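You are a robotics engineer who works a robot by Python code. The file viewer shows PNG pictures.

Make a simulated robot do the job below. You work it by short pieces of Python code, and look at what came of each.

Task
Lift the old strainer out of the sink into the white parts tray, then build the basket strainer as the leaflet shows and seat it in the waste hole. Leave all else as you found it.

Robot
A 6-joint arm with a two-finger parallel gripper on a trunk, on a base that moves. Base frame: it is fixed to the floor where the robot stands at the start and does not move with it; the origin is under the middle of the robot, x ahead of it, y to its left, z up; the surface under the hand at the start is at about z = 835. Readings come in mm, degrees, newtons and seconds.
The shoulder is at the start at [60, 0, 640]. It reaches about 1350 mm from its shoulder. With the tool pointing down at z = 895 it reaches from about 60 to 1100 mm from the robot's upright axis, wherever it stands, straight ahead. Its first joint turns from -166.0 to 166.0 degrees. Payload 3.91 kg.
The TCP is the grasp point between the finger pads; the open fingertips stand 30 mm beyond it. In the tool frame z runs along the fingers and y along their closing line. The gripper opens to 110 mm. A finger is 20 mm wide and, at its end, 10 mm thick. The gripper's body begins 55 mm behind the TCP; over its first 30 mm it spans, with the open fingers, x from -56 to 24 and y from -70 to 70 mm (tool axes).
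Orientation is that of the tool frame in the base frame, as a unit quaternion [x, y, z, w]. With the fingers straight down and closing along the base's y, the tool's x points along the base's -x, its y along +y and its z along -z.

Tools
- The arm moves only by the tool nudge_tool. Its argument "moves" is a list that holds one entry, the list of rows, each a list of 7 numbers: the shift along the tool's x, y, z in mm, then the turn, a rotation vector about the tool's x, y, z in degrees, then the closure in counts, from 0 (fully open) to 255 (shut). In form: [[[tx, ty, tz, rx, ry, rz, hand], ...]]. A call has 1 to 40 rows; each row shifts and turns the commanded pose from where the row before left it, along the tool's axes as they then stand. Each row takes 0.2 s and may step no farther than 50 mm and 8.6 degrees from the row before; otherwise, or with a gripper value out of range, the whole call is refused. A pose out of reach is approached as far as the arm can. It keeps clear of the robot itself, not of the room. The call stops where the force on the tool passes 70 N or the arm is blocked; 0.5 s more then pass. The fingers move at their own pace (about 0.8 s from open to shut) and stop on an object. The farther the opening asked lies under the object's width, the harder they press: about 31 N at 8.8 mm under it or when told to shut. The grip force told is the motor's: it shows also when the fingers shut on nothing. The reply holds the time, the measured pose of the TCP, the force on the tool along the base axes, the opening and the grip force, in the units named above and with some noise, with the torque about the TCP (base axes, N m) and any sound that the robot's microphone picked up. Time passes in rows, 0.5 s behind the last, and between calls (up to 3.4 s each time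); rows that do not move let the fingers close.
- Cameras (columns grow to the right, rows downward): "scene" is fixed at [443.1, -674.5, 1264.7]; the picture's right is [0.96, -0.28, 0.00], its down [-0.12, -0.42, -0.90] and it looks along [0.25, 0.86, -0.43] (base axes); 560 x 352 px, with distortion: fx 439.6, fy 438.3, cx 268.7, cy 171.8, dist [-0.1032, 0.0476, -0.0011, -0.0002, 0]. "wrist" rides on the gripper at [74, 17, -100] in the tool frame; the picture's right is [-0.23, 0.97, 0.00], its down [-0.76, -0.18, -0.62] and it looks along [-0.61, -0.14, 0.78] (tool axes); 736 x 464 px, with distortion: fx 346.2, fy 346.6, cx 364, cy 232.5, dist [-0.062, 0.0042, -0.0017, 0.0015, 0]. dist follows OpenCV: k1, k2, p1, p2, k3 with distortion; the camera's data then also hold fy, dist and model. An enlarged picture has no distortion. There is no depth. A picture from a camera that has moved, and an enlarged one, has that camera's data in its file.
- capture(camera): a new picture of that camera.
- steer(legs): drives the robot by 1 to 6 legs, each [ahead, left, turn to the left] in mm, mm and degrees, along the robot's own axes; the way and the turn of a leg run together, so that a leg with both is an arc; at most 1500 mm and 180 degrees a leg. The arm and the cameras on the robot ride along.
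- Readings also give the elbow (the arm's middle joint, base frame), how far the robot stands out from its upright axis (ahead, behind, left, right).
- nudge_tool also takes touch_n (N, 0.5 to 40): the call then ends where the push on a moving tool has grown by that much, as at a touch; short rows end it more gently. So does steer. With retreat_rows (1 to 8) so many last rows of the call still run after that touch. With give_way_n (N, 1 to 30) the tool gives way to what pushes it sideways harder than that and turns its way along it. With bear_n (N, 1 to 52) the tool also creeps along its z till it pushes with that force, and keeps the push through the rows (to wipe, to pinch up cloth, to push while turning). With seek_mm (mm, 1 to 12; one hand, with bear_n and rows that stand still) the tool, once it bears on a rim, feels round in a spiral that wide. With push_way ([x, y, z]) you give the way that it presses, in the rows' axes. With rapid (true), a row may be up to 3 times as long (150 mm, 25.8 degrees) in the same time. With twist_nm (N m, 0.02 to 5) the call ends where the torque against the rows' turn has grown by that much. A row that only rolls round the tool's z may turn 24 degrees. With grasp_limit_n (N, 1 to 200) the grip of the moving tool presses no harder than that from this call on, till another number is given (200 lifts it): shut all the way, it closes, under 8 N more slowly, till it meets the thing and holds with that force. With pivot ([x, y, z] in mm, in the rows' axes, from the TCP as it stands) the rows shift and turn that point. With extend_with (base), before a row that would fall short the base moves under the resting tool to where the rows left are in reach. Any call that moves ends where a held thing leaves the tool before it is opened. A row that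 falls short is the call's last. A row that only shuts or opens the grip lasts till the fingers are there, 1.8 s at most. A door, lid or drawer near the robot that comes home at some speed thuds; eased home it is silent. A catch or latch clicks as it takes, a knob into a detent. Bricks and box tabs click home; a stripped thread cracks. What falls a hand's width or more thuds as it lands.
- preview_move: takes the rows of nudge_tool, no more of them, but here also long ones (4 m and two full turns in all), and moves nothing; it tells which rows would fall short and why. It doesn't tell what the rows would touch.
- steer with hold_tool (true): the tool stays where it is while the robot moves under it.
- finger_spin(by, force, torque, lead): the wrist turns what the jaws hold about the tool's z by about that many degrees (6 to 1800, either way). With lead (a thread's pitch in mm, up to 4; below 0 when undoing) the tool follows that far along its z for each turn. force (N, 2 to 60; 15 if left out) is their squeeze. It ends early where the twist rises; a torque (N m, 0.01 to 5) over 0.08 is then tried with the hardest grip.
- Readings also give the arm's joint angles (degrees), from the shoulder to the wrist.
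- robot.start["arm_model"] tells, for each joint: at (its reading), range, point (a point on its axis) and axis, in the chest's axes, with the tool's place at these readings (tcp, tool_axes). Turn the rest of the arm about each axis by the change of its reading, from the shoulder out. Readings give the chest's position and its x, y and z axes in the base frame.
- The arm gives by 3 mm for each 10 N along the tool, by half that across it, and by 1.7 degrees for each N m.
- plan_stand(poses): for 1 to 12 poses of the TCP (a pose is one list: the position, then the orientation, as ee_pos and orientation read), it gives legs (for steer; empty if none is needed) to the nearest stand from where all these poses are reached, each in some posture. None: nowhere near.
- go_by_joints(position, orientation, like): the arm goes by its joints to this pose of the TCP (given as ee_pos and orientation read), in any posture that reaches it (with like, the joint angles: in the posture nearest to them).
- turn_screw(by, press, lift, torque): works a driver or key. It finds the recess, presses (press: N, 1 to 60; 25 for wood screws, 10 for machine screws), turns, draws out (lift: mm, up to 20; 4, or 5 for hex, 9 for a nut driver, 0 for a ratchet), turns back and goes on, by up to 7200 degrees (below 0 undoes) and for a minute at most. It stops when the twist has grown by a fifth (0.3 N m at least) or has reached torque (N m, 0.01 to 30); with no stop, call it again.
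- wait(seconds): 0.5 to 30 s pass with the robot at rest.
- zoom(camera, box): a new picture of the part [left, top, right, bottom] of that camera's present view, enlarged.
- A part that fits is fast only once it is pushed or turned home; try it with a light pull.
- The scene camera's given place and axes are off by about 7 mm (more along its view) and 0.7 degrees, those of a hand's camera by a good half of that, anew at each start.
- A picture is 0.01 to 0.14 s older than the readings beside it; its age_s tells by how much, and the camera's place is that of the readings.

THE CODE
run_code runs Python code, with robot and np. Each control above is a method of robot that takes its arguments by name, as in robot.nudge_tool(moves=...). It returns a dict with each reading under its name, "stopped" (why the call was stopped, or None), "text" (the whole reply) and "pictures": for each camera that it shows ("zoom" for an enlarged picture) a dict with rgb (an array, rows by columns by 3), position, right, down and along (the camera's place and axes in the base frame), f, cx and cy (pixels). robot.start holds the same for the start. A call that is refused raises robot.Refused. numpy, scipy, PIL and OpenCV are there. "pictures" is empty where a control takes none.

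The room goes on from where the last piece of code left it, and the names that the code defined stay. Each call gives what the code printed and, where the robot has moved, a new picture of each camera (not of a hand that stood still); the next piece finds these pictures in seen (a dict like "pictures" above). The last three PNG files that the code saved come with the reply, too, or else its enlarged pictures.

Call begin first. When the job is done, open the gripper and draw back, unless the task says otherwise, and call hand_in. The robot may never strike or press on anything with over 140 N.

Request:
begin()

```text
The code runs in /workdir/runs/start0.
clock: 0.0
ee_pos: [699.2, -53.6, 995.6]
orientation: [-0.001, 1.0, 0.0, 0.0]
ft_force: [-0.3, -0.6, 0.1]
torque: [-0.02, 0.01, -0.04]
finger_gap: 110.2
gripper_force: 0.1
joint angles: [4.8, 4.2, 0.0, 93.2, 0.0, 82.5, -4.8]
elbow: [149.1, -4.2, 1227.4]
robot x, y, heading: [0.8, 2.3, -0.2]
stands out: [813.0, 305.0, 305.0, 305.0]
chest position: [62.0, -0.7, 638.4]
chest axes: [[1.0, 0.0, -0.0034], [0.0, 1.0, 0.0002], [0.0034, -0.0002, 1.0]]
at 0 s; pictures: scene, wrist
```

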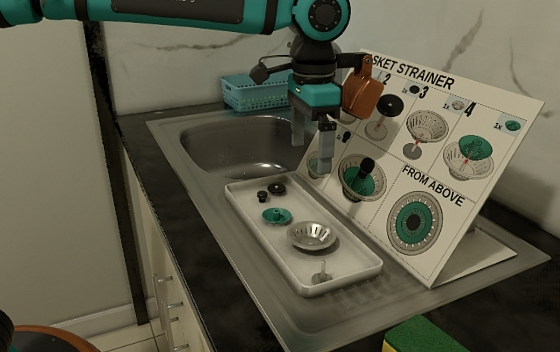

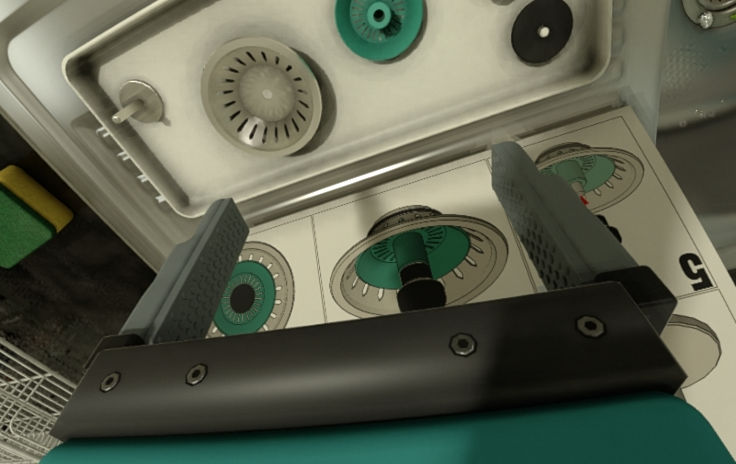

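```python
print(robot.start.keys())
print(robot.start['arm_model'])
from PIL import Image
def save(p,name):
    Image.fromarray(p['rgb']).save(name)
for i,b in enumerate([[340,40,550,180],[300,130,510,290],[210,160,400,310]]):
    r=robot.zoom(camera='scene',box=b)
    p=r['pictures']['zoom']; print(p['rgb'].shape, {k:v for k,v in p.items() if k!='rgb'})
    save(p,f'z{i}.png')
```

```text
dict_keys(['stopped', 'text', 'clock', 'ee_pos', 'orientation', 'ft_force', 'torque', 'finger_gap', 'gripper_force', 'joint angles', 'elbow', 'robot x, y, heading', 'stands out', 'chest position', 'chest axes', 'pictures', 'arm_model'])
{'at': [4.81, 4.16, 0.0, 93.22, 0.01, 82.48, -4.82], 'range': [[-164.0, 164.0], [-84.0, 118.0], [0.0, 0.0], [2.0, 147.0], [-164.0, 164.0], [-115.0, 115.0], [-172.0, 172.0]], 'point': [[-1.7, 0.1, -149.3], [-2.2, 0.1, 0.7], [10.1, -0.9, 178.1], [84.6, -7.2, 588.9], [263.5, -22.3, 612.9], [631.4, -53.2, 566.4], [631.8, -53.3, 496.4]], 'axis': [[0.0034, -0.0002, -1.0], [0.0839, 0.9965, 0.0001], [0.0, 0.0, 0.0], [0.0839, 0.9965, 0.0001], [0.9887, -0.0832, -0.125], [0.0839, 0.9965, 0.0002], [0.0059, -0.0003, -1.0]], 'slides': [False, False, False, False, False, False, False], 'tcp': [632.6, -53.3, 361.4], 'tool_axes': [[-1.0, -0.0001, -0.0059], [-0.0001, 1.0, -0.0003], [0.0059, -0.0003, -1.0]]}
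(350, 560, 3) {'position': array([ 443.1, -674.5, 1264.7]), 'right': array([ 0.9598, -0.2807,  0.    ]), 'down': array([-0.122 , -0.4171, -0.9006]), 'along': array([ 0.2528,  0.8644, -0.4346]), 'f': 1050.7, 'cx': -156.3, 'cy': 328.9, 'age_s': 0.03}
(350, 560, 3) {'position': array([ 443.1, -674.5, 1264.7]), 'right': array([ 0.9598, -0.2807,  0.    ]), 'down': array([-0.122 , -0.4171, -0.9006]), 'along': array([ 0.2528,  0.8644, -0.4346]), 'f': 926.5, 'cx': -16.6, 'cy': 90.6, 'age_s': 0.03}
(350, 560, 3) {'position': array([ 443.1, -674.5, 1264.7]), 'right': array([ 0.9598, -0.2807,  0.    ]), 'down': array([-0.122 , -0.4171, -0.9006]), 'along': array([ 0.2528,  0.8644, -0.4346]), 'f': 1003.7, 'cx': 194.9, 'cy': 27.0, 'age_s': 0.03}
at 0 s; pictures: z0.png, z1.png, z2.png
```

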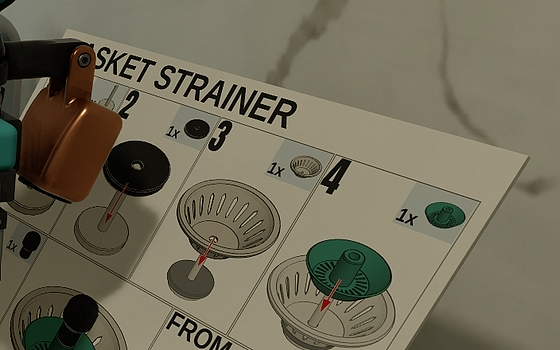

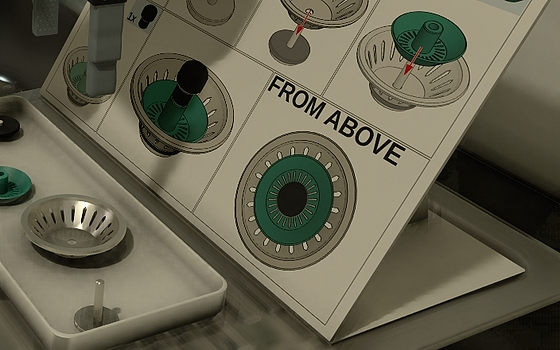

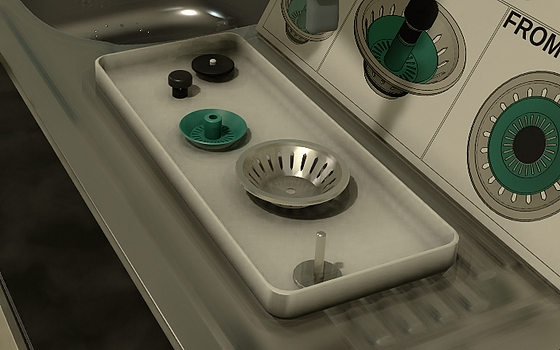

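```python
for k,p in robot.start['pictures'].items(): print(k,{a:b for a,b in p.items() if a!='rgb'})
print(robot.start['text'])
r=robot.capture(camera='wrist'); print(r['text']); print(r.keys())
```

```text
scene {'position': array([ 443.1, -674.5, 1264.7]), 'right': array([ 0.9598, -0.2807,  0.    ]), 'down': array([-0.122 , -0.4171, -0.9006]), 'along': array([ 0.2528,  0.8644, -0.4346]), 'f': 439.6, 'cx': 268.7, 'cy': 171.8, 'fy': 438.3, 'dist': array([-0.1032,  0.0476, -0.0011, -0.0002,  0.    ]), 'model': 'radial', 'age_s': 0.03}
wrist {'position': array([ 625.3,  -36.7, 1095.3]), 'right': array([2.267e-01, 9.740e-01, 2.000e-04]), 'down': array([ 0.7618, -0.1775,  0.6231]), 'along': array([ 0.6069, -0.141 , -0.7821]), 'f': 346.2, 'cx': 364.0, 'cy': 232.5, 'fy': 346.6, 'dist': array([-0.062 ,  0.0042, -0.0017,  0.0015,  0.    ]), 'model': 'radial', 'age_s': 0.017}
clock: 0.0
ee_pos: [699.2, -53.6, 995.6]
orientation: [-0.001, 1.0, 0.0, 0.0]
ft_force: [-0.3, -0.6, 0.1]
torque: [-0.02, 0.01, -0.04]
finger_gap: 110.2
gripper_force: 0.1
joint angles: [4.8, 4.2, 0.0, 93.2, 0.0, 82.5, -4.8]
elbow: [149.1, -4.2, 1227.4]
robot x, y, heading: [0.8, 2.3, -0.2]
stands out: [813.0, 305.0, 305.0, 305.0]
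chest position: [62.0, -0.7, 638.4]
chest axes: [[1.0, 0.0, -0.0034], [0.0, 1.0, 0.0002], [0.0034, -0.0002, 1.0]]
taken
dict_keys(['stopped', 'text', 'taken', 'pictures'])
at 0 s; pictures: none, as the robot has not moved
```

```python
import cv2
from scipy.spatial.transform import Rotation as Rot
np.set_printoptions(precision=2,suppress=True,linewidth=150)
S={'last':robot.start,'grip':0}
def Rof(r=None):
    r=r or S['last']; return Rot.from_quat(r['orientation'])
def pos(r=None):
    r=r or S['last']; return np.array(r['ee_pos'],float)
DOWN=Rot.from_quat([0,1,0,0])
def ori(yaw=0,pitch=0,roll=0):
    # yaw about base z; pitch about the yawed y; roll about the yawed x
    return Rot.from_euler('ZYX',[yaw,pitch,roll],degrees=True)*DOWN
S['cp']=pos(); S['cR']=Rof()
def brief(r):
    R=Rof(r)*DOWN.inv()
    print('pos',np.array(r['ee_pos']),'ypr',R.as_euler('ZYX',degrees=True),'F',r['ft_force'],'T',r['torque'],'gap',r['finger_gap'],'gf',r['gripper_force'],'stop',r['stopped'])
    extra=[l for l in r['text'].split('\n') if not any(l.startswith(k) for k in ['clock','ee_pos','orientation','ft_force','torque:','finger_gap','gripper_force','joint angles','elbow','robot x','stands out','chest'])]
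    if extra: print('   ',extra)
def rows_to(p0,R0,p1,R1,grip,step=30,astep=6):
    d=np.linalg.norm(p1-p0); rv=(R0.inv()*R1).as_rotvec(); a=np.degrees(np.linalg.norm(rv))
    n=max(1,int(np.ceil(max(d/step,a/astep))))
    rows=[];R=R0
    for i in range(n):
        t=R.inv().apply((p1-p0)/n)
        rows.append([*map(float,t),*map(float,np.degrees(rv/n)),int(grip)])
        R=R*Rot.from_rotvec(rv/n)
    return rows
def call(rows,quiet=False,**kw):
    r=robot.nudge_tool(moves=[rows],**kw); S['last']=r; S['grip']=rows[-1][6]
    if not quiet: brief(r)
    return r
def goto(p=None,R=None,grip=None,step=30,astep=6,hold=0,quiet=False,**kw):
    p0,R0=pos(),Rof()
    p1=p0 if p is None else np.array(p,float); R1=R0 if R is None else R
    g=S['grip'] if grip is None else grip
    rows=rows_to(p0,R0,p1,R1,g,step,astep)+[[0,0,0,0,0,0,int(g)]]*hold
    while rows:
        r=call(rows[:40],quiet=quiet,**kw); rows=rows[40:]
        if r['stopped']: break
    return r
def KD(p):
    K=np.array([[p['f'],0,p['cx']],[0,p.get('fy',p['f']),p['cy']],[0,0,1]],float)
    return K,np.array(p.get('dist',np.zeros(5)),float)
def ray(p,uv):
    K,D=KD(p); xy=cv2.undistortPoints(np.array(uv,float).reshape(-1,1,2),K,D).reshape(-1,2)
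    d=xy[:,:1]*np.array(p['right'])+xy[:,1:]*np.array(p['down'])+np.array(p['along'])
    d/=np.linalg.norm(d,axis=1,keepdims=True)
    return d if len(d)>1 else d[0]
def onz(p,uv,z):
    d=ray(p,uv); o=np.array(p['position'])
    return o+d*((z-o[2])/d[...,2:3])
def proj(p,X):
    X=np.atleast_2d(np.array(X,float))-np.array(p['position'])
    c=np.stack([X@np.array(p['right']),X@np.array(p['down']),X@np.array(p['along'])],1)
    K,D=KD(p); return cv2.projectPoints(c,np.zeros(3),np.zeros(3),K,D)[0].reshape(-1,2)
def tri(obs):
    A=np.zeros((3,3));b=np.zeros(3)
    for p,uv in obs:
        d=ray(p,uv);M=np.eye(3)-np.outer(d,d);A+=M;b+=M@np.array(p['position'])
    X=np.linalg.solve(A,b)
    return X,[float(np.linalg.norm(np.cross(X-p['position'],ray(p,uv)))) for p,uv in obs]
def zoom(cam,box,name=None):
    p=robot.zoom(camera=cam,box=[int(v) for v in box])['pictures']['zoom']
    if name: save(p,name)
    return p
def cap(cam='wrist'): return robot.capture(camera=cam)['pictures'][cam]
W0=robot.start['pictures']['wrist']; S0=robot.start['pictures']['scene']
print('pin top',tri([(W0,(115,120)),(S0,(323,262))]))
print('basket centre',tri([(W0,(267,93)),(S0,(311,239))]))
print('seal',tri([(W0,(544,32)),(S0,(277,185))]))
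print('green',tri([(W0,(379,15)),(S0,(277,211))]))
goto([640,-53,1100],DOWN)
goto([600,250,1100],DOWN)
```

```text
pin top (array([ 661.61, -212.59,  879.04]), [2.8585711235448814, 2.8585711235450897])
basket centre (array([ 679.04, -117.74,  851.95]), [0.6232393892619401, 0.6232393892622201])
seal (array([677.99,  62.07, 862.95]), [2.275894768419496, 2.2758947684196396])
green (array([648.38, -33.13, 862.44]), [2.2448670314925745, 2.2448670314924617])
pos [ 639.4  -53.  1100.7] ypr [0.11 0.   0.  ] F [-0.7, -0.1, 1.2] T [0.03, -0.04, -0.04] gap 110.2 gf 0.2 stop None
    ["joints allow a turn about the tool's z of: [170.0, -160.0]"]
pos [ 601.3  250.3 1100.5] ypr [0.11 0.   0.  ] F [0.3, 0.1, 0.8] T [0.0, -0.01, 0.01] gap 110.2 gf 0.0 stop None
    ["joints allow a turn about the tool's z of: [140.0, -190.0]"]
at 6 s; pictures: scene, wrist
```

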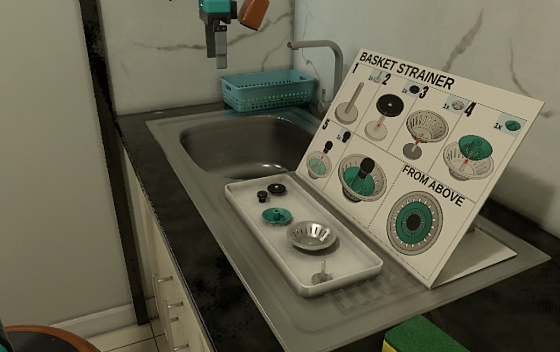

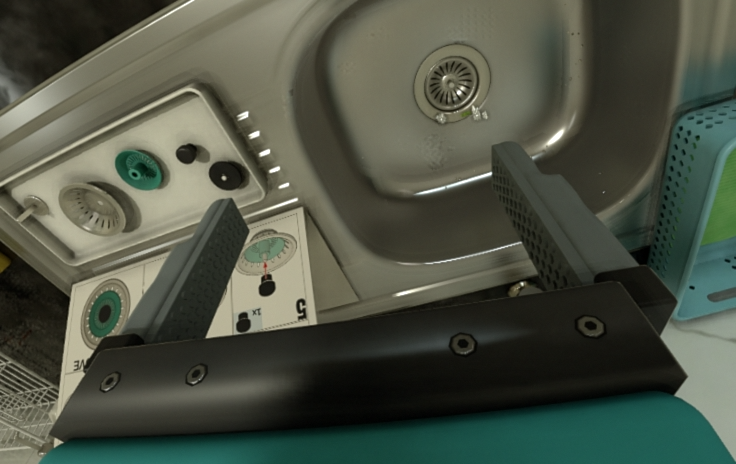

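```python
W1=seen['wrist']; S1=seen['scene']
zoom('scene',[325,55,455,137],'z0.png')
zoom('scene',[290,115,420,205],'z1.png')
Z1=zoom('wrist',[385,35,525,130],'z2.png')
```

```text
at 6 s; pictures: z0.png, z1.png, z2.png
```

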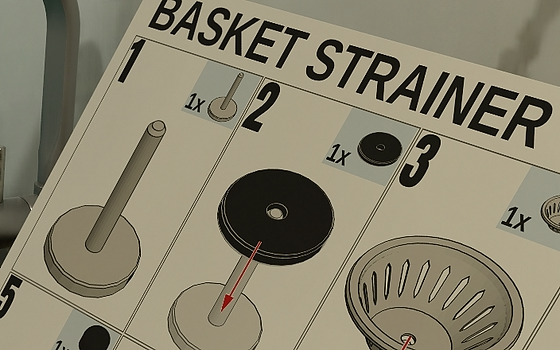

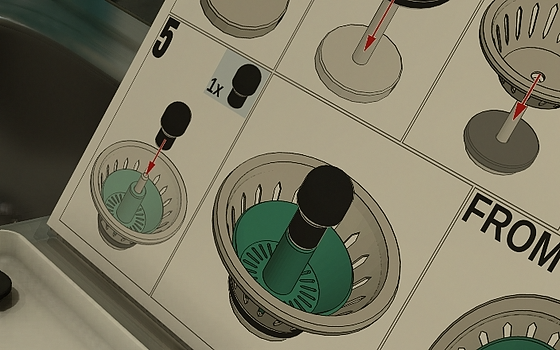

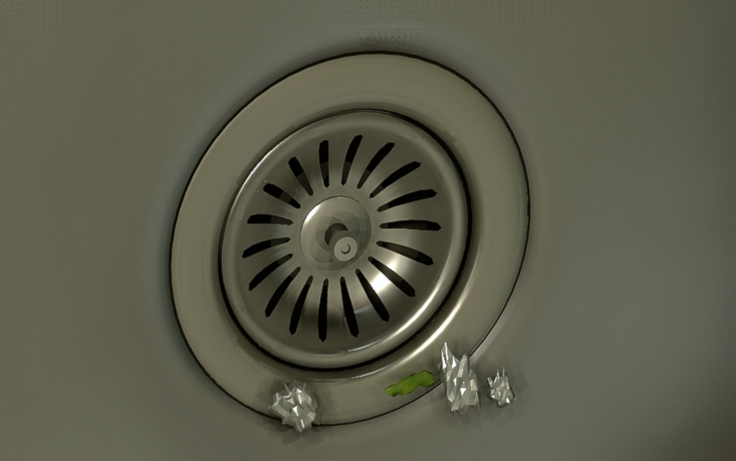

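```python
print(onz(W1,(453,83),680), onz(W1,(453,83),720))
print('tap base',onz(S1,(322,108),835), onz(W1,(520,290),835))
goto([480,330,1100],DOWN)
W2=cap()
```

```text
[691.28 358.75 680.  ] [678.74 351.61 720.  ]
tap base [992.3  588.89 835.  ] [979.36 412.84 835.  ]
pos [ 480.   329.1 1099.2] ypr [ 0.11  0.   -0.11] F [-0.4, 0.2, 0.1] T [-0.02, 0.0, -0.01] gap 110.2 gf 0.0 stop None
    ["joints allow a turn about the tool's z of: [130.0, -210.0]"]
at 7 s; pictures: scene, wrist
```

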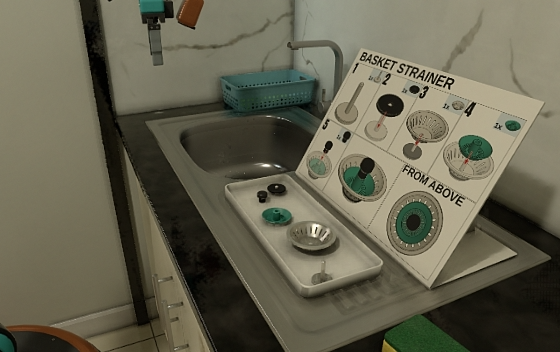

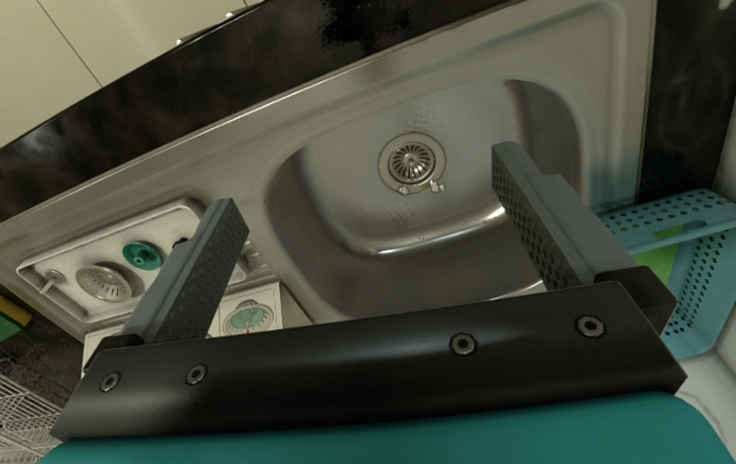

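```python
Z2=zoom('wrist',[352,122,472,198],'z2.png')
print(tri([(W1,(453,83)),(W2,(412,162))]))
for uv in [(268,200),(300,150),(400,105),(510,80),(570,110),(580,200),(330,305),(400,320)]:
    print(uv,onz(W2,uv,835))
for uv in [(295,100),(320,200),(370,260),(560,240),(650,170),(680,60)]:
    print(uv,onz(W1,uv,835))
```

```text
(array([702.63, 364.87, 642.3 ]), [0.7331248290048248, 0.7331248290048149])
(268, 200) [610.74 174.12 835.  ]
(300, 150) [555.92 236.46 835.  ]
(400, 105) [531.63 355.66 835.  ]
(510, 80) [530.86 468.84 835.  ]
(570, 110) [576.08 533.47 835.  ]
(580, 200) [700.38 561.17 835.  ]
(330, 305) [822.97 192.07 835.  ]
(400, 320) [887.44 296.4  835.  ]
(295, 100) [622.72 168.79 835.  ]
(320, 200) [747.63 157.04 835.  ]
(370, 260) [862.14 196.22 835.  ]
(560, 240) [885.96 463.22 835.  ]
(650, 170) [795.2  562.52 835.  ]
(680, 60) [666.28 561.69 835.  ]
at 7 s; pictures: z2.png
```

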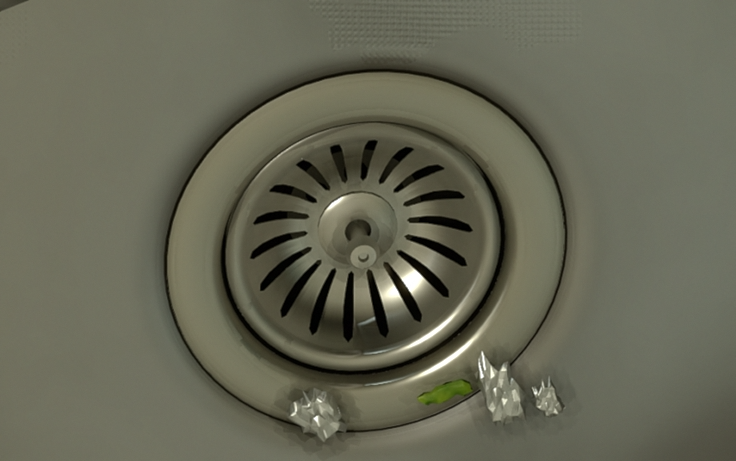

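```python
print('post top',tri([(Z1,(345,249)),(Z2,(363,257))]))
print('post base',tri([(Z1,(336,234)),(Z2,(358,232))]))
print('leaf',tri([(Z1,(410,384)),(Z2,(445,392))]))
print('foil',tri([(Z1,(294,405)),(Z2,(317,412))]))
for uv in [(291,46),(335,44),(338,90),(322,108)]:
    d=ray(S1,uv);o=S1['position']
    print(uv,[o+d*((y-o[1])/d[1]) for y in (300,364,450,520)])
zoom('scene',[260,20,380,120],'z0.png')
```

```text
post top (array([705.96, 362.85, 642.27]), [0.0349462114821997, 0.034946211482287215])
post base (array([705.11, 362.88, 627.59]), [0.18494174617288311, 0.1849417461729779])
leaf (array([754.74, 380.77, 647.25]), [0.08386866068028194, 0.08386866068018801])
foil (array([753.96, 341.06, 645.33]), [0.10207618550608667, 0.10207618550600568])
(291, 46) [array([ 781.61,  300.  , 1089.88]), array([ 803.84,  364.  , 1078.4 ]), array([ 833.71,  450.  , 1062.97]), array([ 858.03,  520.  , 1050.42])]
(335, 44) [array([ 891.93,  300.  , 1089.9 ]), array([ 921.41,  364.  , 1078.42]), array([ 961.02,  450.  , 1062.99]), array([ 993.26,  520.  , 1050.43])]
(338, 90) [array([907.35, 300.  , 976.51]), array([937.84, 364.  , 957.58]), array([978.81, 450.  , 932.14]), array([1012.16,  520.  ,  911.44])]
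(322, 108) [array([866.72, 300.  , 933.26]), array([894.54, 364.  , 911.49]), array([931.93, 450.  , 882.24]), array([962.36, 520.  , 858.43])]
at 7 s; pictures: z0.png
```

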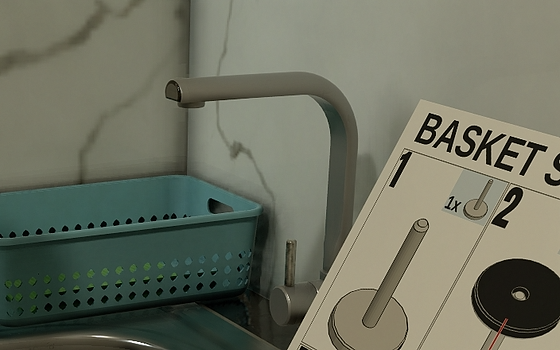

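```python
def ony(p,uv,y):
    d=ray(p,uv);o=np.array(p['position']);return o+d*((y-o[1])/d[1])
for n,uv in [('orange tip',(383,88)),('orange low',(365,120)),('orange lowleft',(342,108)),('orange top',(368,55)),('cam',(250,75)),('cam low',(262,85)),('wrist',(350,15))]:
    print(n,ony(S0,uv,-53)-np.array([699.2,-53.6,995.6]))
# leaflet corners
print('leaflet low near',onz(S1,(431,289),835),'low far',onz(S1,(295,174),835))
print(tri([(S1,(295,174)),(W1,(303,208))]))
for uv in [(361,48),(544,101)]:
    print([ony(S1,uv,y) for y in (-260,-230,-200,100,130,160)])
im=Image.fromarray(S0['rgb']).crop((230,0,410,180)).resize((900,900),Image.LANCZOS); im.save('z0.png')
```

```text
orange tip [120.92   0.6   83.07]
orange low [93.17  0.6  30.18]
orange lowleft [49.18  0.6  54.75]
orange top [ 87.84   0.6  138.42]
cam [-102.89    0.6   118.48]
cam low [-84.74   0.6  102.13]
wrist [ 51.95   0.6  199.66]
leaflet low near [ 810.08 -267.68  835.  ] low far [746.09 152.85 835.  ]
(array([743.43, 136.69, 845.37]), [3.8090796265891878, 3.809079626589283])
[array([ 663.65, -260.  , 1185.15]), array([ 679.61, -230.  , 1179.39]), array([ 695.58, -200.  , 1173.63]), array([ 855.2 ,  100.  , 1116.06]), array([ 871.16,  130.  , 1110.3 ]), array([ 887.13,  160.  , 1104.54])]
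[array([ 937.94, -260.  , 1108.06]), array([ 973.75, -230.  , 1096.72]), array([1009.57, -200.  , 1085.38]), array([1367.71,  100.  ,  972.01]), array([1403.53,  130.  ,  960.67]), array([1439.34,  160.  ,  949.34])]
at 7 s; pictures: z0.png
```

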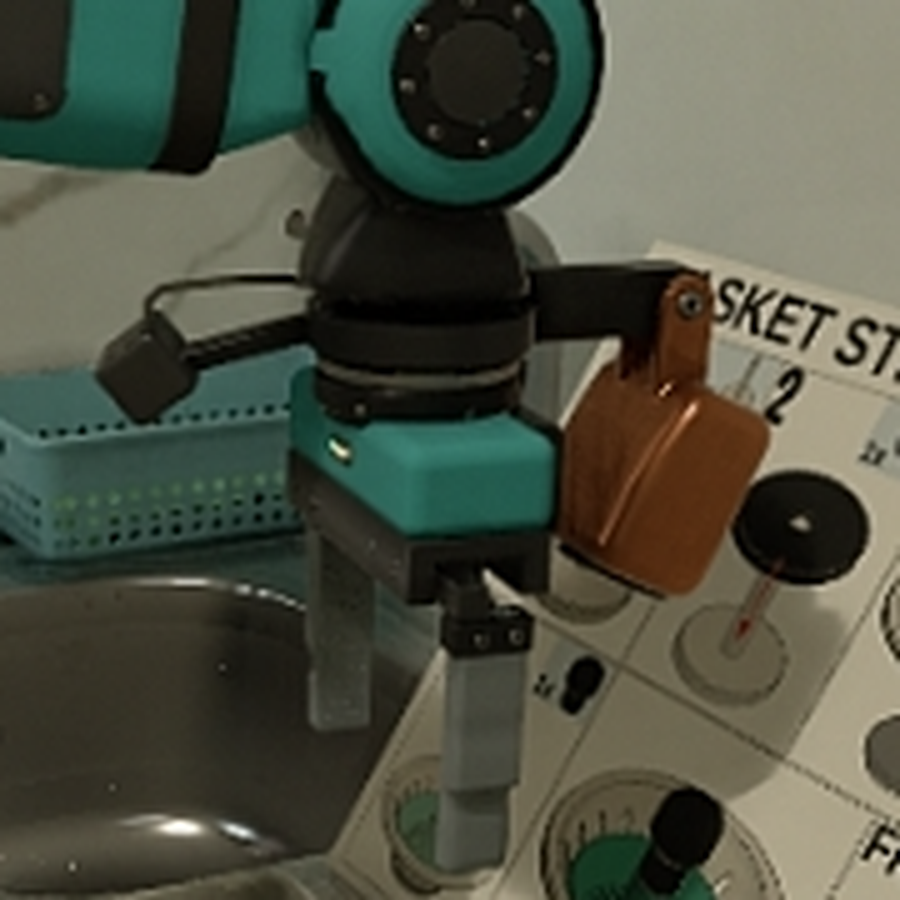

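```python
goto([560,150,1080],DOWN,quiet=True)
goto([640,-40,1020],DOWN)
W3=cap()
def ortho(p,z,x0,x1,y0,y1,s=3,grid=20,name=None):
    # picture: up = +x, left = +y
    xs=np.arange(x1,x0,-1/s); ys=np.arange(y1,y0,-1/s)
    X,Y=np.meshgrid(xs,ys,indexing='ij')
    uv=proj(p,np.stack([X.ravel(),Y.ravel(),np.full(X.size,z)],1)).astype(np.float32).reshape(X.shape+(2,))
    im=cv2.remap(p['rgb'],uv[...,0],uv[...,1],cv2.INTER_CUBIC)
    if grid:
        for x in np.arange(np.ceil(x0/grid)*grid,x1,grid):
            r=int(round((x1-x)*s)); cv2.line(im,(0,r),(8,r),(255,0,0),1); cv2.putText(im,str(int(x)),(10,r+4),0,0.35,(255,255,0),1)
            for y in np.arange(np.ceil(y0/grid)*grid,y1,grid): cv2.circle(im,(int(round((y1-y)*s)),r),1,(255,0,0),-1)
        for y in np.arange(np.ceil(y0/grid)*grid,y1,grid):
            c=int(round((y1-y)*s)); cv2.putText(im,str(int(y)),(c-12,12),0,0.35,(255,255,0),1)
    if name: Image.fromarray(im).save(name)
    return im
ortho(W3,845,570,790,-280,140,name='z0.png');
```

```text
pos [ 642.   -38.5 1017.6] ypr [-0.11 -0.23  0.  ] F [-0.4, 0.2, 0.2] T [0.02, 0.0, -0.01] gap 110.2 gf 0.1 stop None
    ["joints allow a turn about the tool's z of: [170.0, -160.0]"]
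at 12 s; pictures: scene, wrist, z0.png
```

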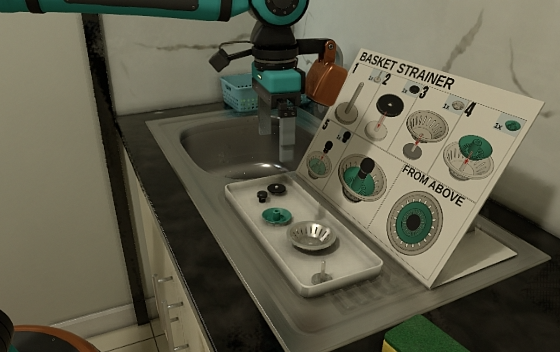

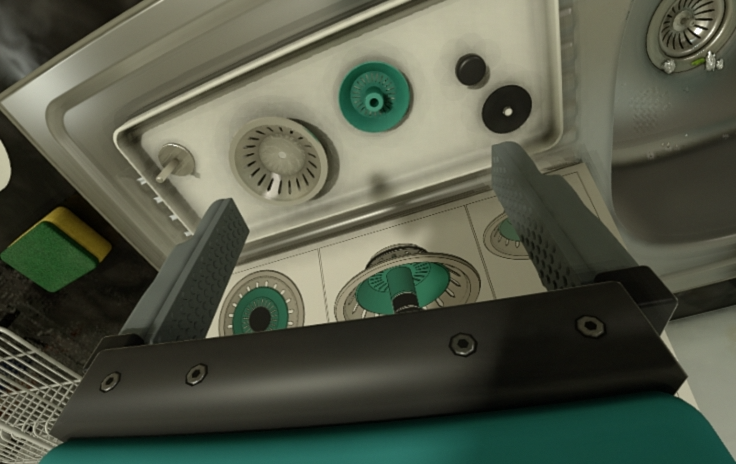

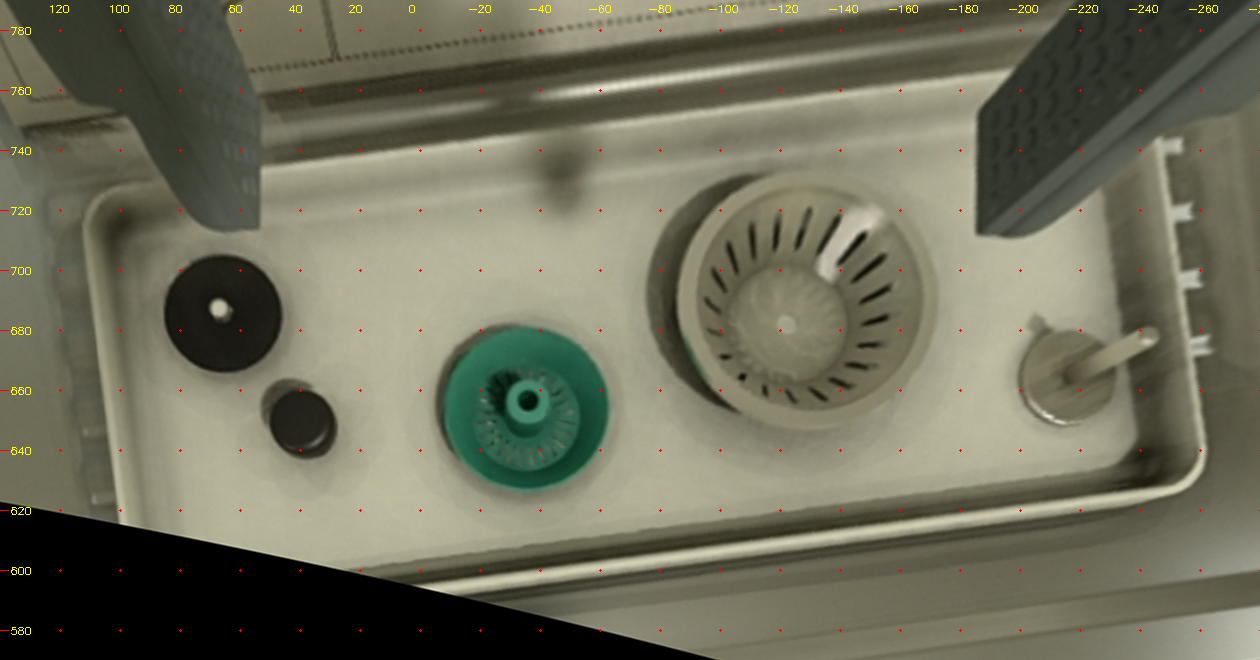

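```python
A3=zoom('wrist',[430,45,570,140],'z0.png')
B3=zoom('wrist',[305,50,445,140],'z1.png')
C3=zoom('wrist',[140,100,340,215],'z2.png')
```

```text
at 12 s; pictures: z0.png, z1.png, z2.png
```

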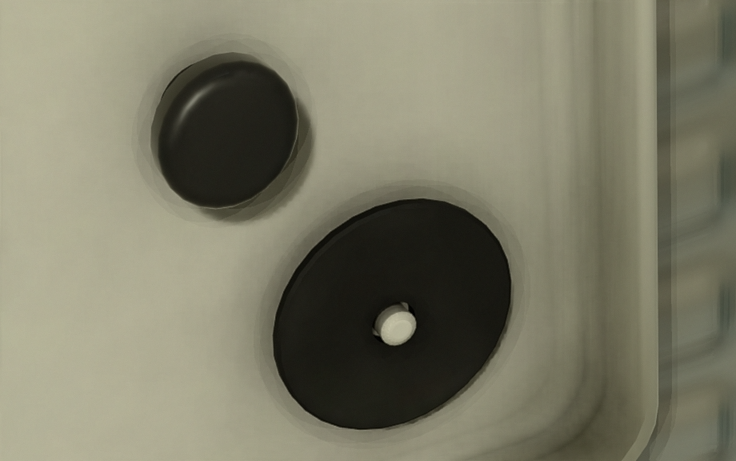

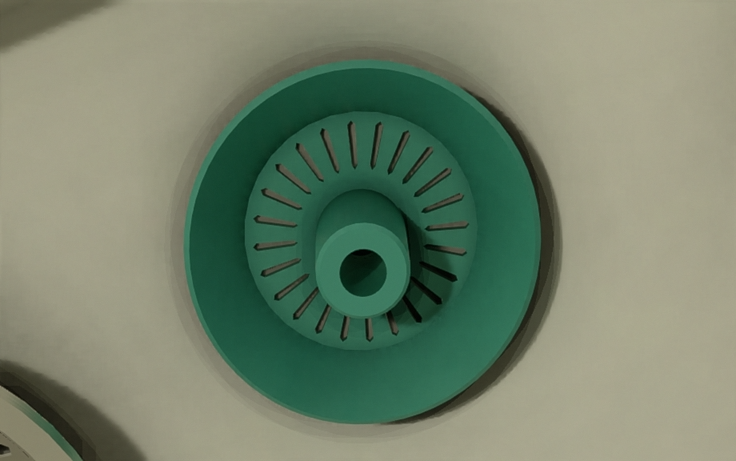

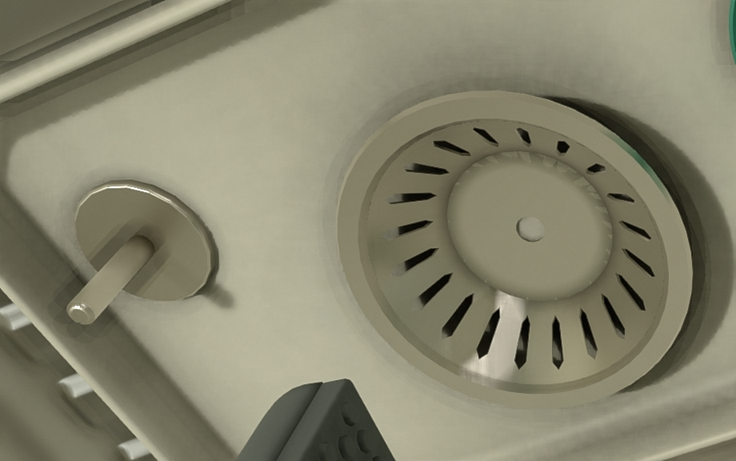

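```python
SA=zoom('scene',[235,172,315,232],'z0.png')
SB=zoom('scene',[275,212,355,262],'z1.png')
SC=zoom('scene',[285,245,365,295],'z2.png')
```

```text
at 12 s; pictures: z0.png, z1.png, z2.png
```

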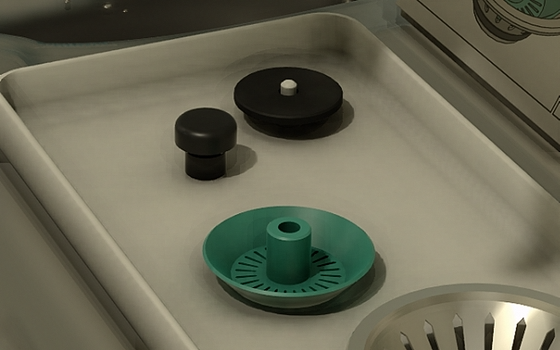

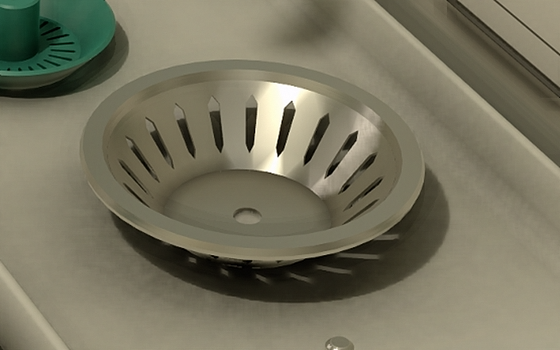

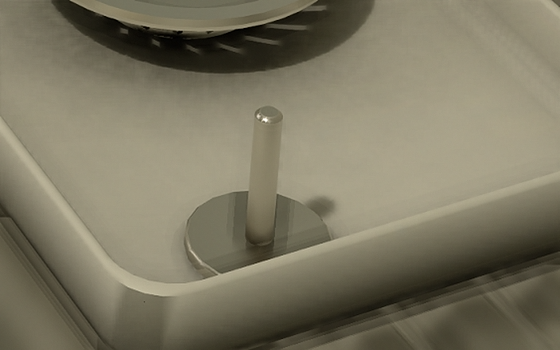

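```python
P={'pin':np.array([664,-214,880.]),'basket':np.array([681,-121,845.]),'green':np.array([650,-35,858.]),'seal':np.array([680,63,855.]),'knob':np.array([644,37,858.])}
RAD={'pin':22,'basket':48,'green':32,'seal':24,'knob':16}
def zoom_at(X,rad,cam='wrist',full=None,name=None):
    full=full or cap(cam)
    H,Wd=full['rgb'].shape[:2]
    X=np.array(X,float)
    pts=[X+rad*np.array([np.cos(a),np.sin(a),0]) for a in np.linspace(0,6.28,12)]
    uv=proj(full,pts); c=proj(full,X)[0]
    if not(8<c[0]<Wd-8 and 8<c[1]<H-8): return None
    lo=uv.min(0);hi=uv.max(0); c=(lo+hi)/2
    h=max(hi[1]-lo[1],(hi[0]-lo[0])*H/Wd,H/6.); w=h*Wd/H
    l=np.clip(c[0]-w/2,0,max(0,Wd-w)); t=np.clip(c[1]-h/2,0,max(0,H-h))
    return zoom(cam,[l,t,min(Wd,l+w),min(H,t+h)],name)
VIEWS=[]
def take(names=None):
    robot.wait(seconds=0.5)
    r=robot.wait(seconds=0.5); S['last']=r
    f=cap(); v={'full':f,'pos':pos(),'R':Rof(),'z':{}}
    for n in (names or P):
        c=proj(f,P[n])[0]
        if (P[n]-f['position'])@f['along']<50 or c[1]>290: continue
        z=zoom_at(P[n],RAD[n],full=f)
        if z is not None: v['z'][n]=z
    VIEWS.append(v); print(len(VIEWS)-1,v['pos'],list(v['z']))
    return v
take()
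goto([640,-60,1020],ori(90),quiet=True)
goto([650,-40,980],ori(90),quiet=True); take()
goto([660,-220,980],ori(90),quiet=True); take()
goto([640,-150,1020],ori(90),quiet=True)
goto([620,-150,1020],ori(0),quiet=True)
goto([620,-170,980],ori(0),quiet=True); take()
goto([620,-100,1020],ori(0),quiet=True)
goto([630,-100,1020],ori(-90),quiet=True)
goto([660,-110,980],ori(-90),quiet=True); take()
goto([660,50,980],ori(-90)); take()
def montage(ims,name,cols=3,w=490):
    ims=[cv2.resize(i,(w,int(w*461/736)),interpolation=cv2.INTER_AREA) for i in ims]
    while len(ims)%cols: ims.append(np.zeros_like(ims[0]))
    Image.fromarray(np.vstack([np.hstack(ims[i:i+cols]) for i in range(0,len(ims),cols)])).save(name)
montage([v['full']['rgb'] for v in VIEWS],'z0.png')
```

```text
0 [ 641.8  -37.9 1017.5] ['pin', 'basket', 'green', 'seal', 'knob']
1 [649.2 -38.7 980.9] ['green', 'seal', 'knob']
2 [ 661.1 -221.7  981.1] ['pin', 'basket']
3 [ 618.3 -171.3  980.7] ['pin', 'basket', 'green', 'seal', 'knob']
4 [ 657.4 -111.3  982.6] ['pin', 'basket']
pos [661.6  51.2 979.9] ypr [-90.49   0.08   0.24] F [-0.1, -0.5, 0.6] T [-0.01, 0.02, -0.03] gap 110.2 gf 0.1 stop None
    ["joints allow a turn about the tool's z of: [70.0, -260.0]"]
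5 [661.8  51.5 979.8] ['basket', 'green', 'seal', 'knob']
at 38 s; pictures: scene, wrist, z0.png
```

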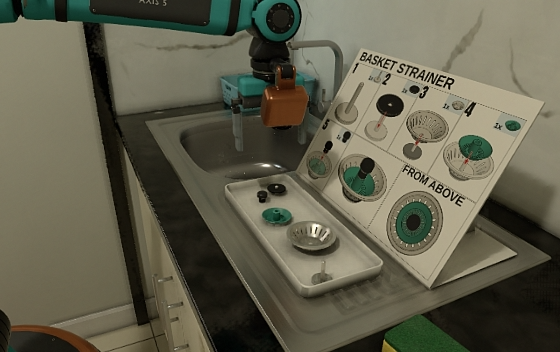

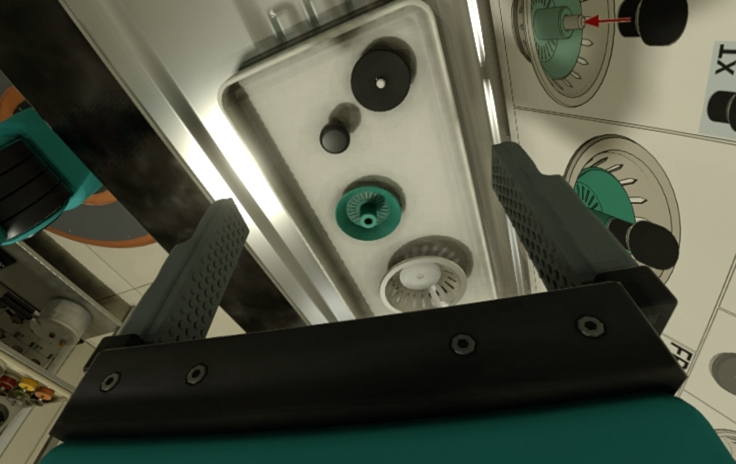

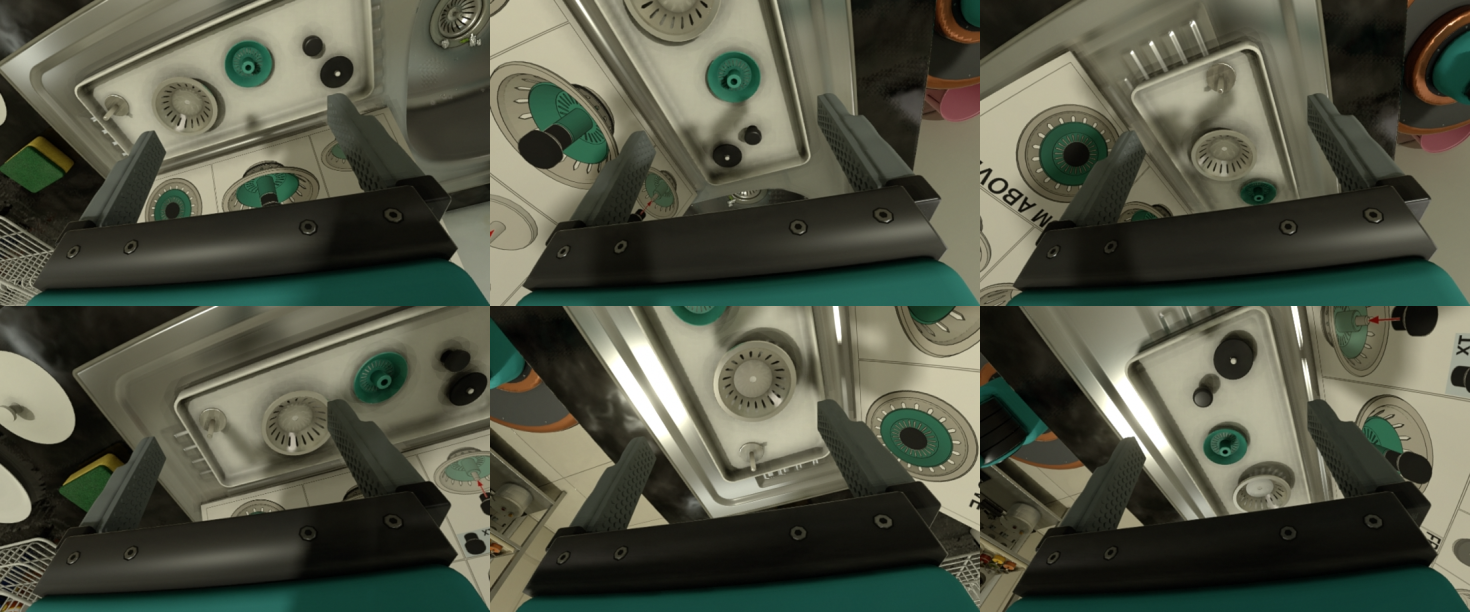

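```python
def mont(n,name,cols=2):
    ims=[]
    for i,v in enumerate(VIEWS):
        if n in v['z']:
            im=v['z'][n]['rgb'].copy(); cv2.putText(im,str(i),(5,25),0,0.9,(255,0,0),2); ims.append(im)
    montage(ims,name,cols=cols,w=736)
mont('pin','z0.png'); mont('seal','z1.png'); mont('green','z2.png')
```

```text
at 38 s; pictures: z0.png, z1.png, z2.png
```

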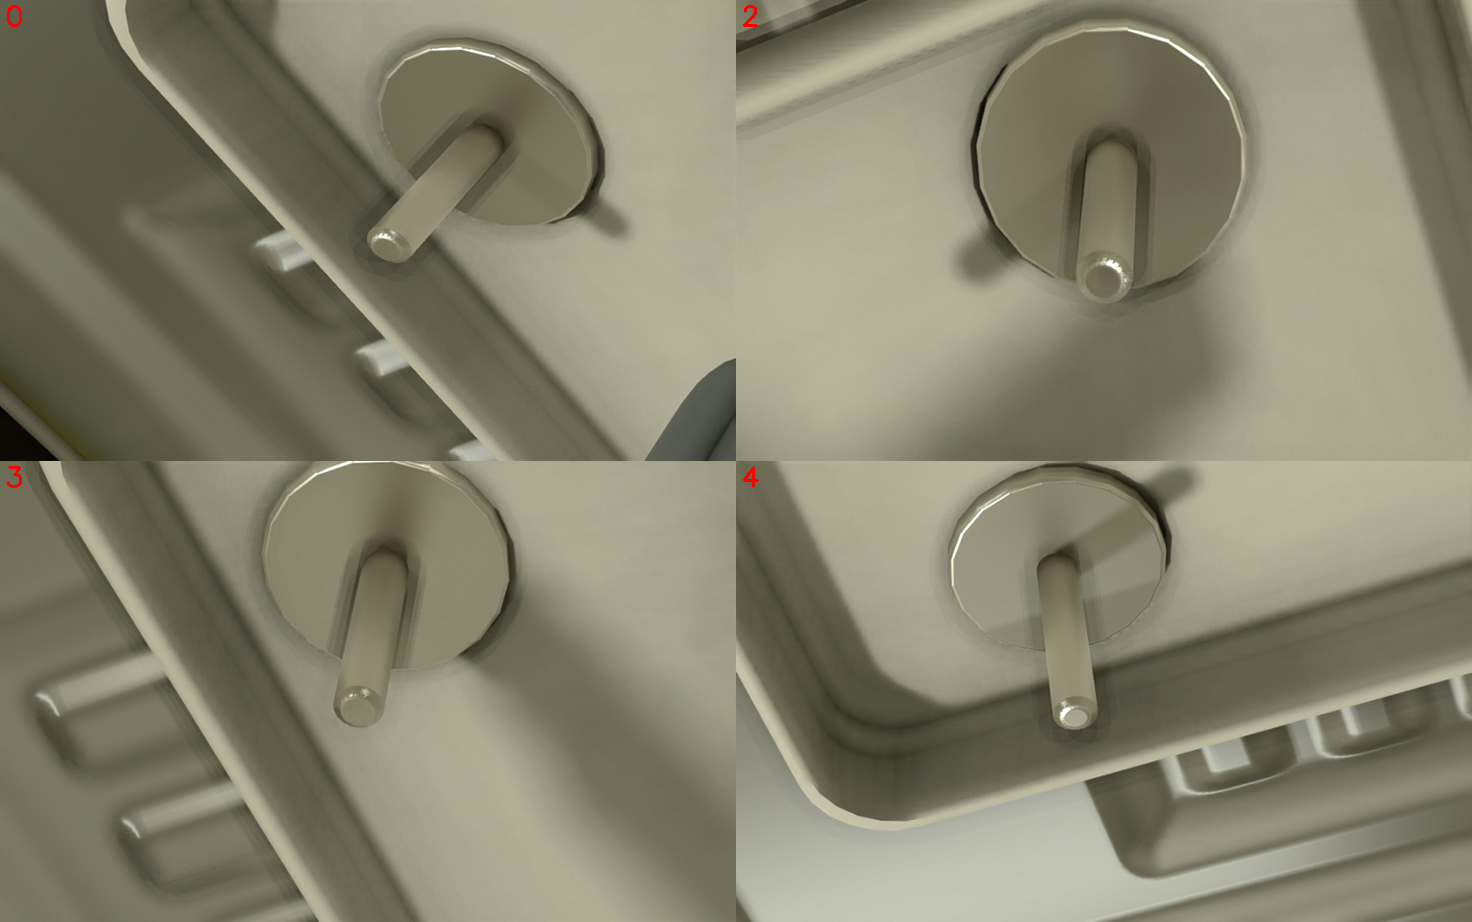

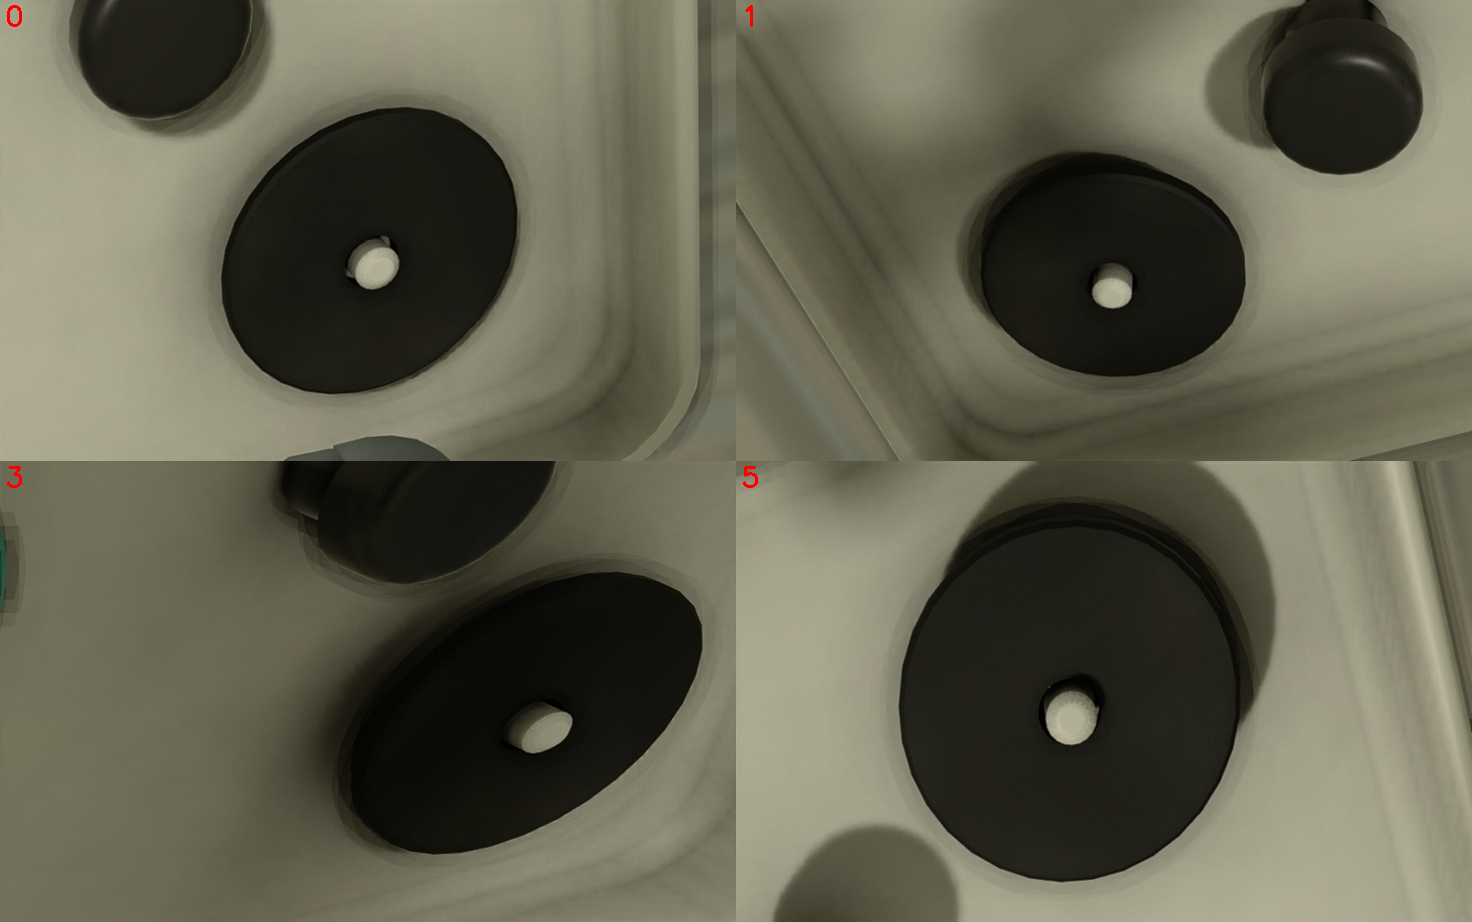

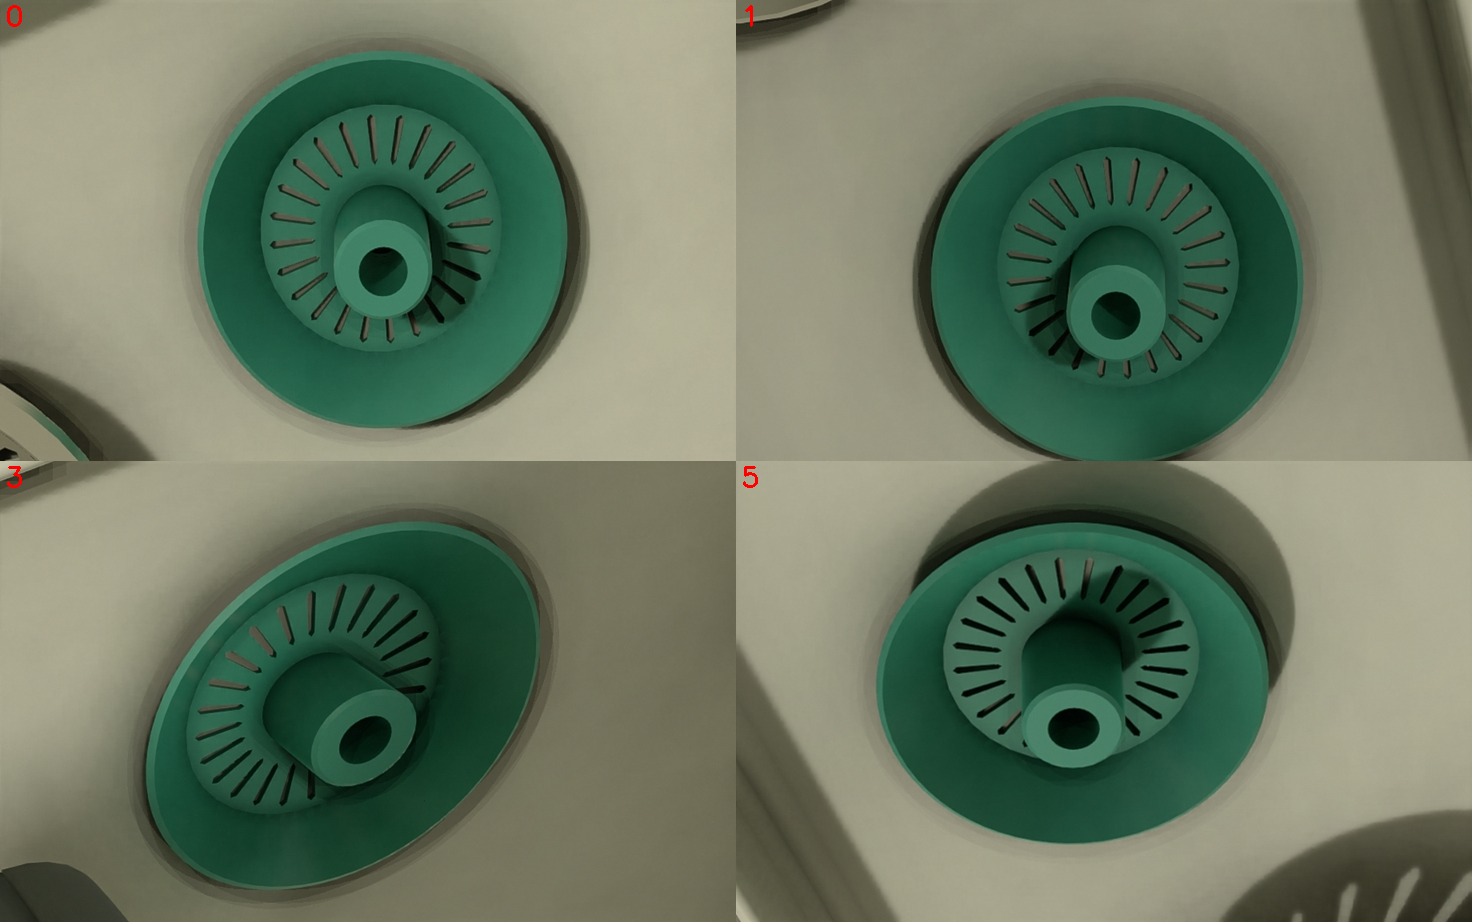

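```python
mont('basket','z0.png'); mont('knob','z1.png')
```

```text
at 38 s; pictures: z0.png, z1.png
```

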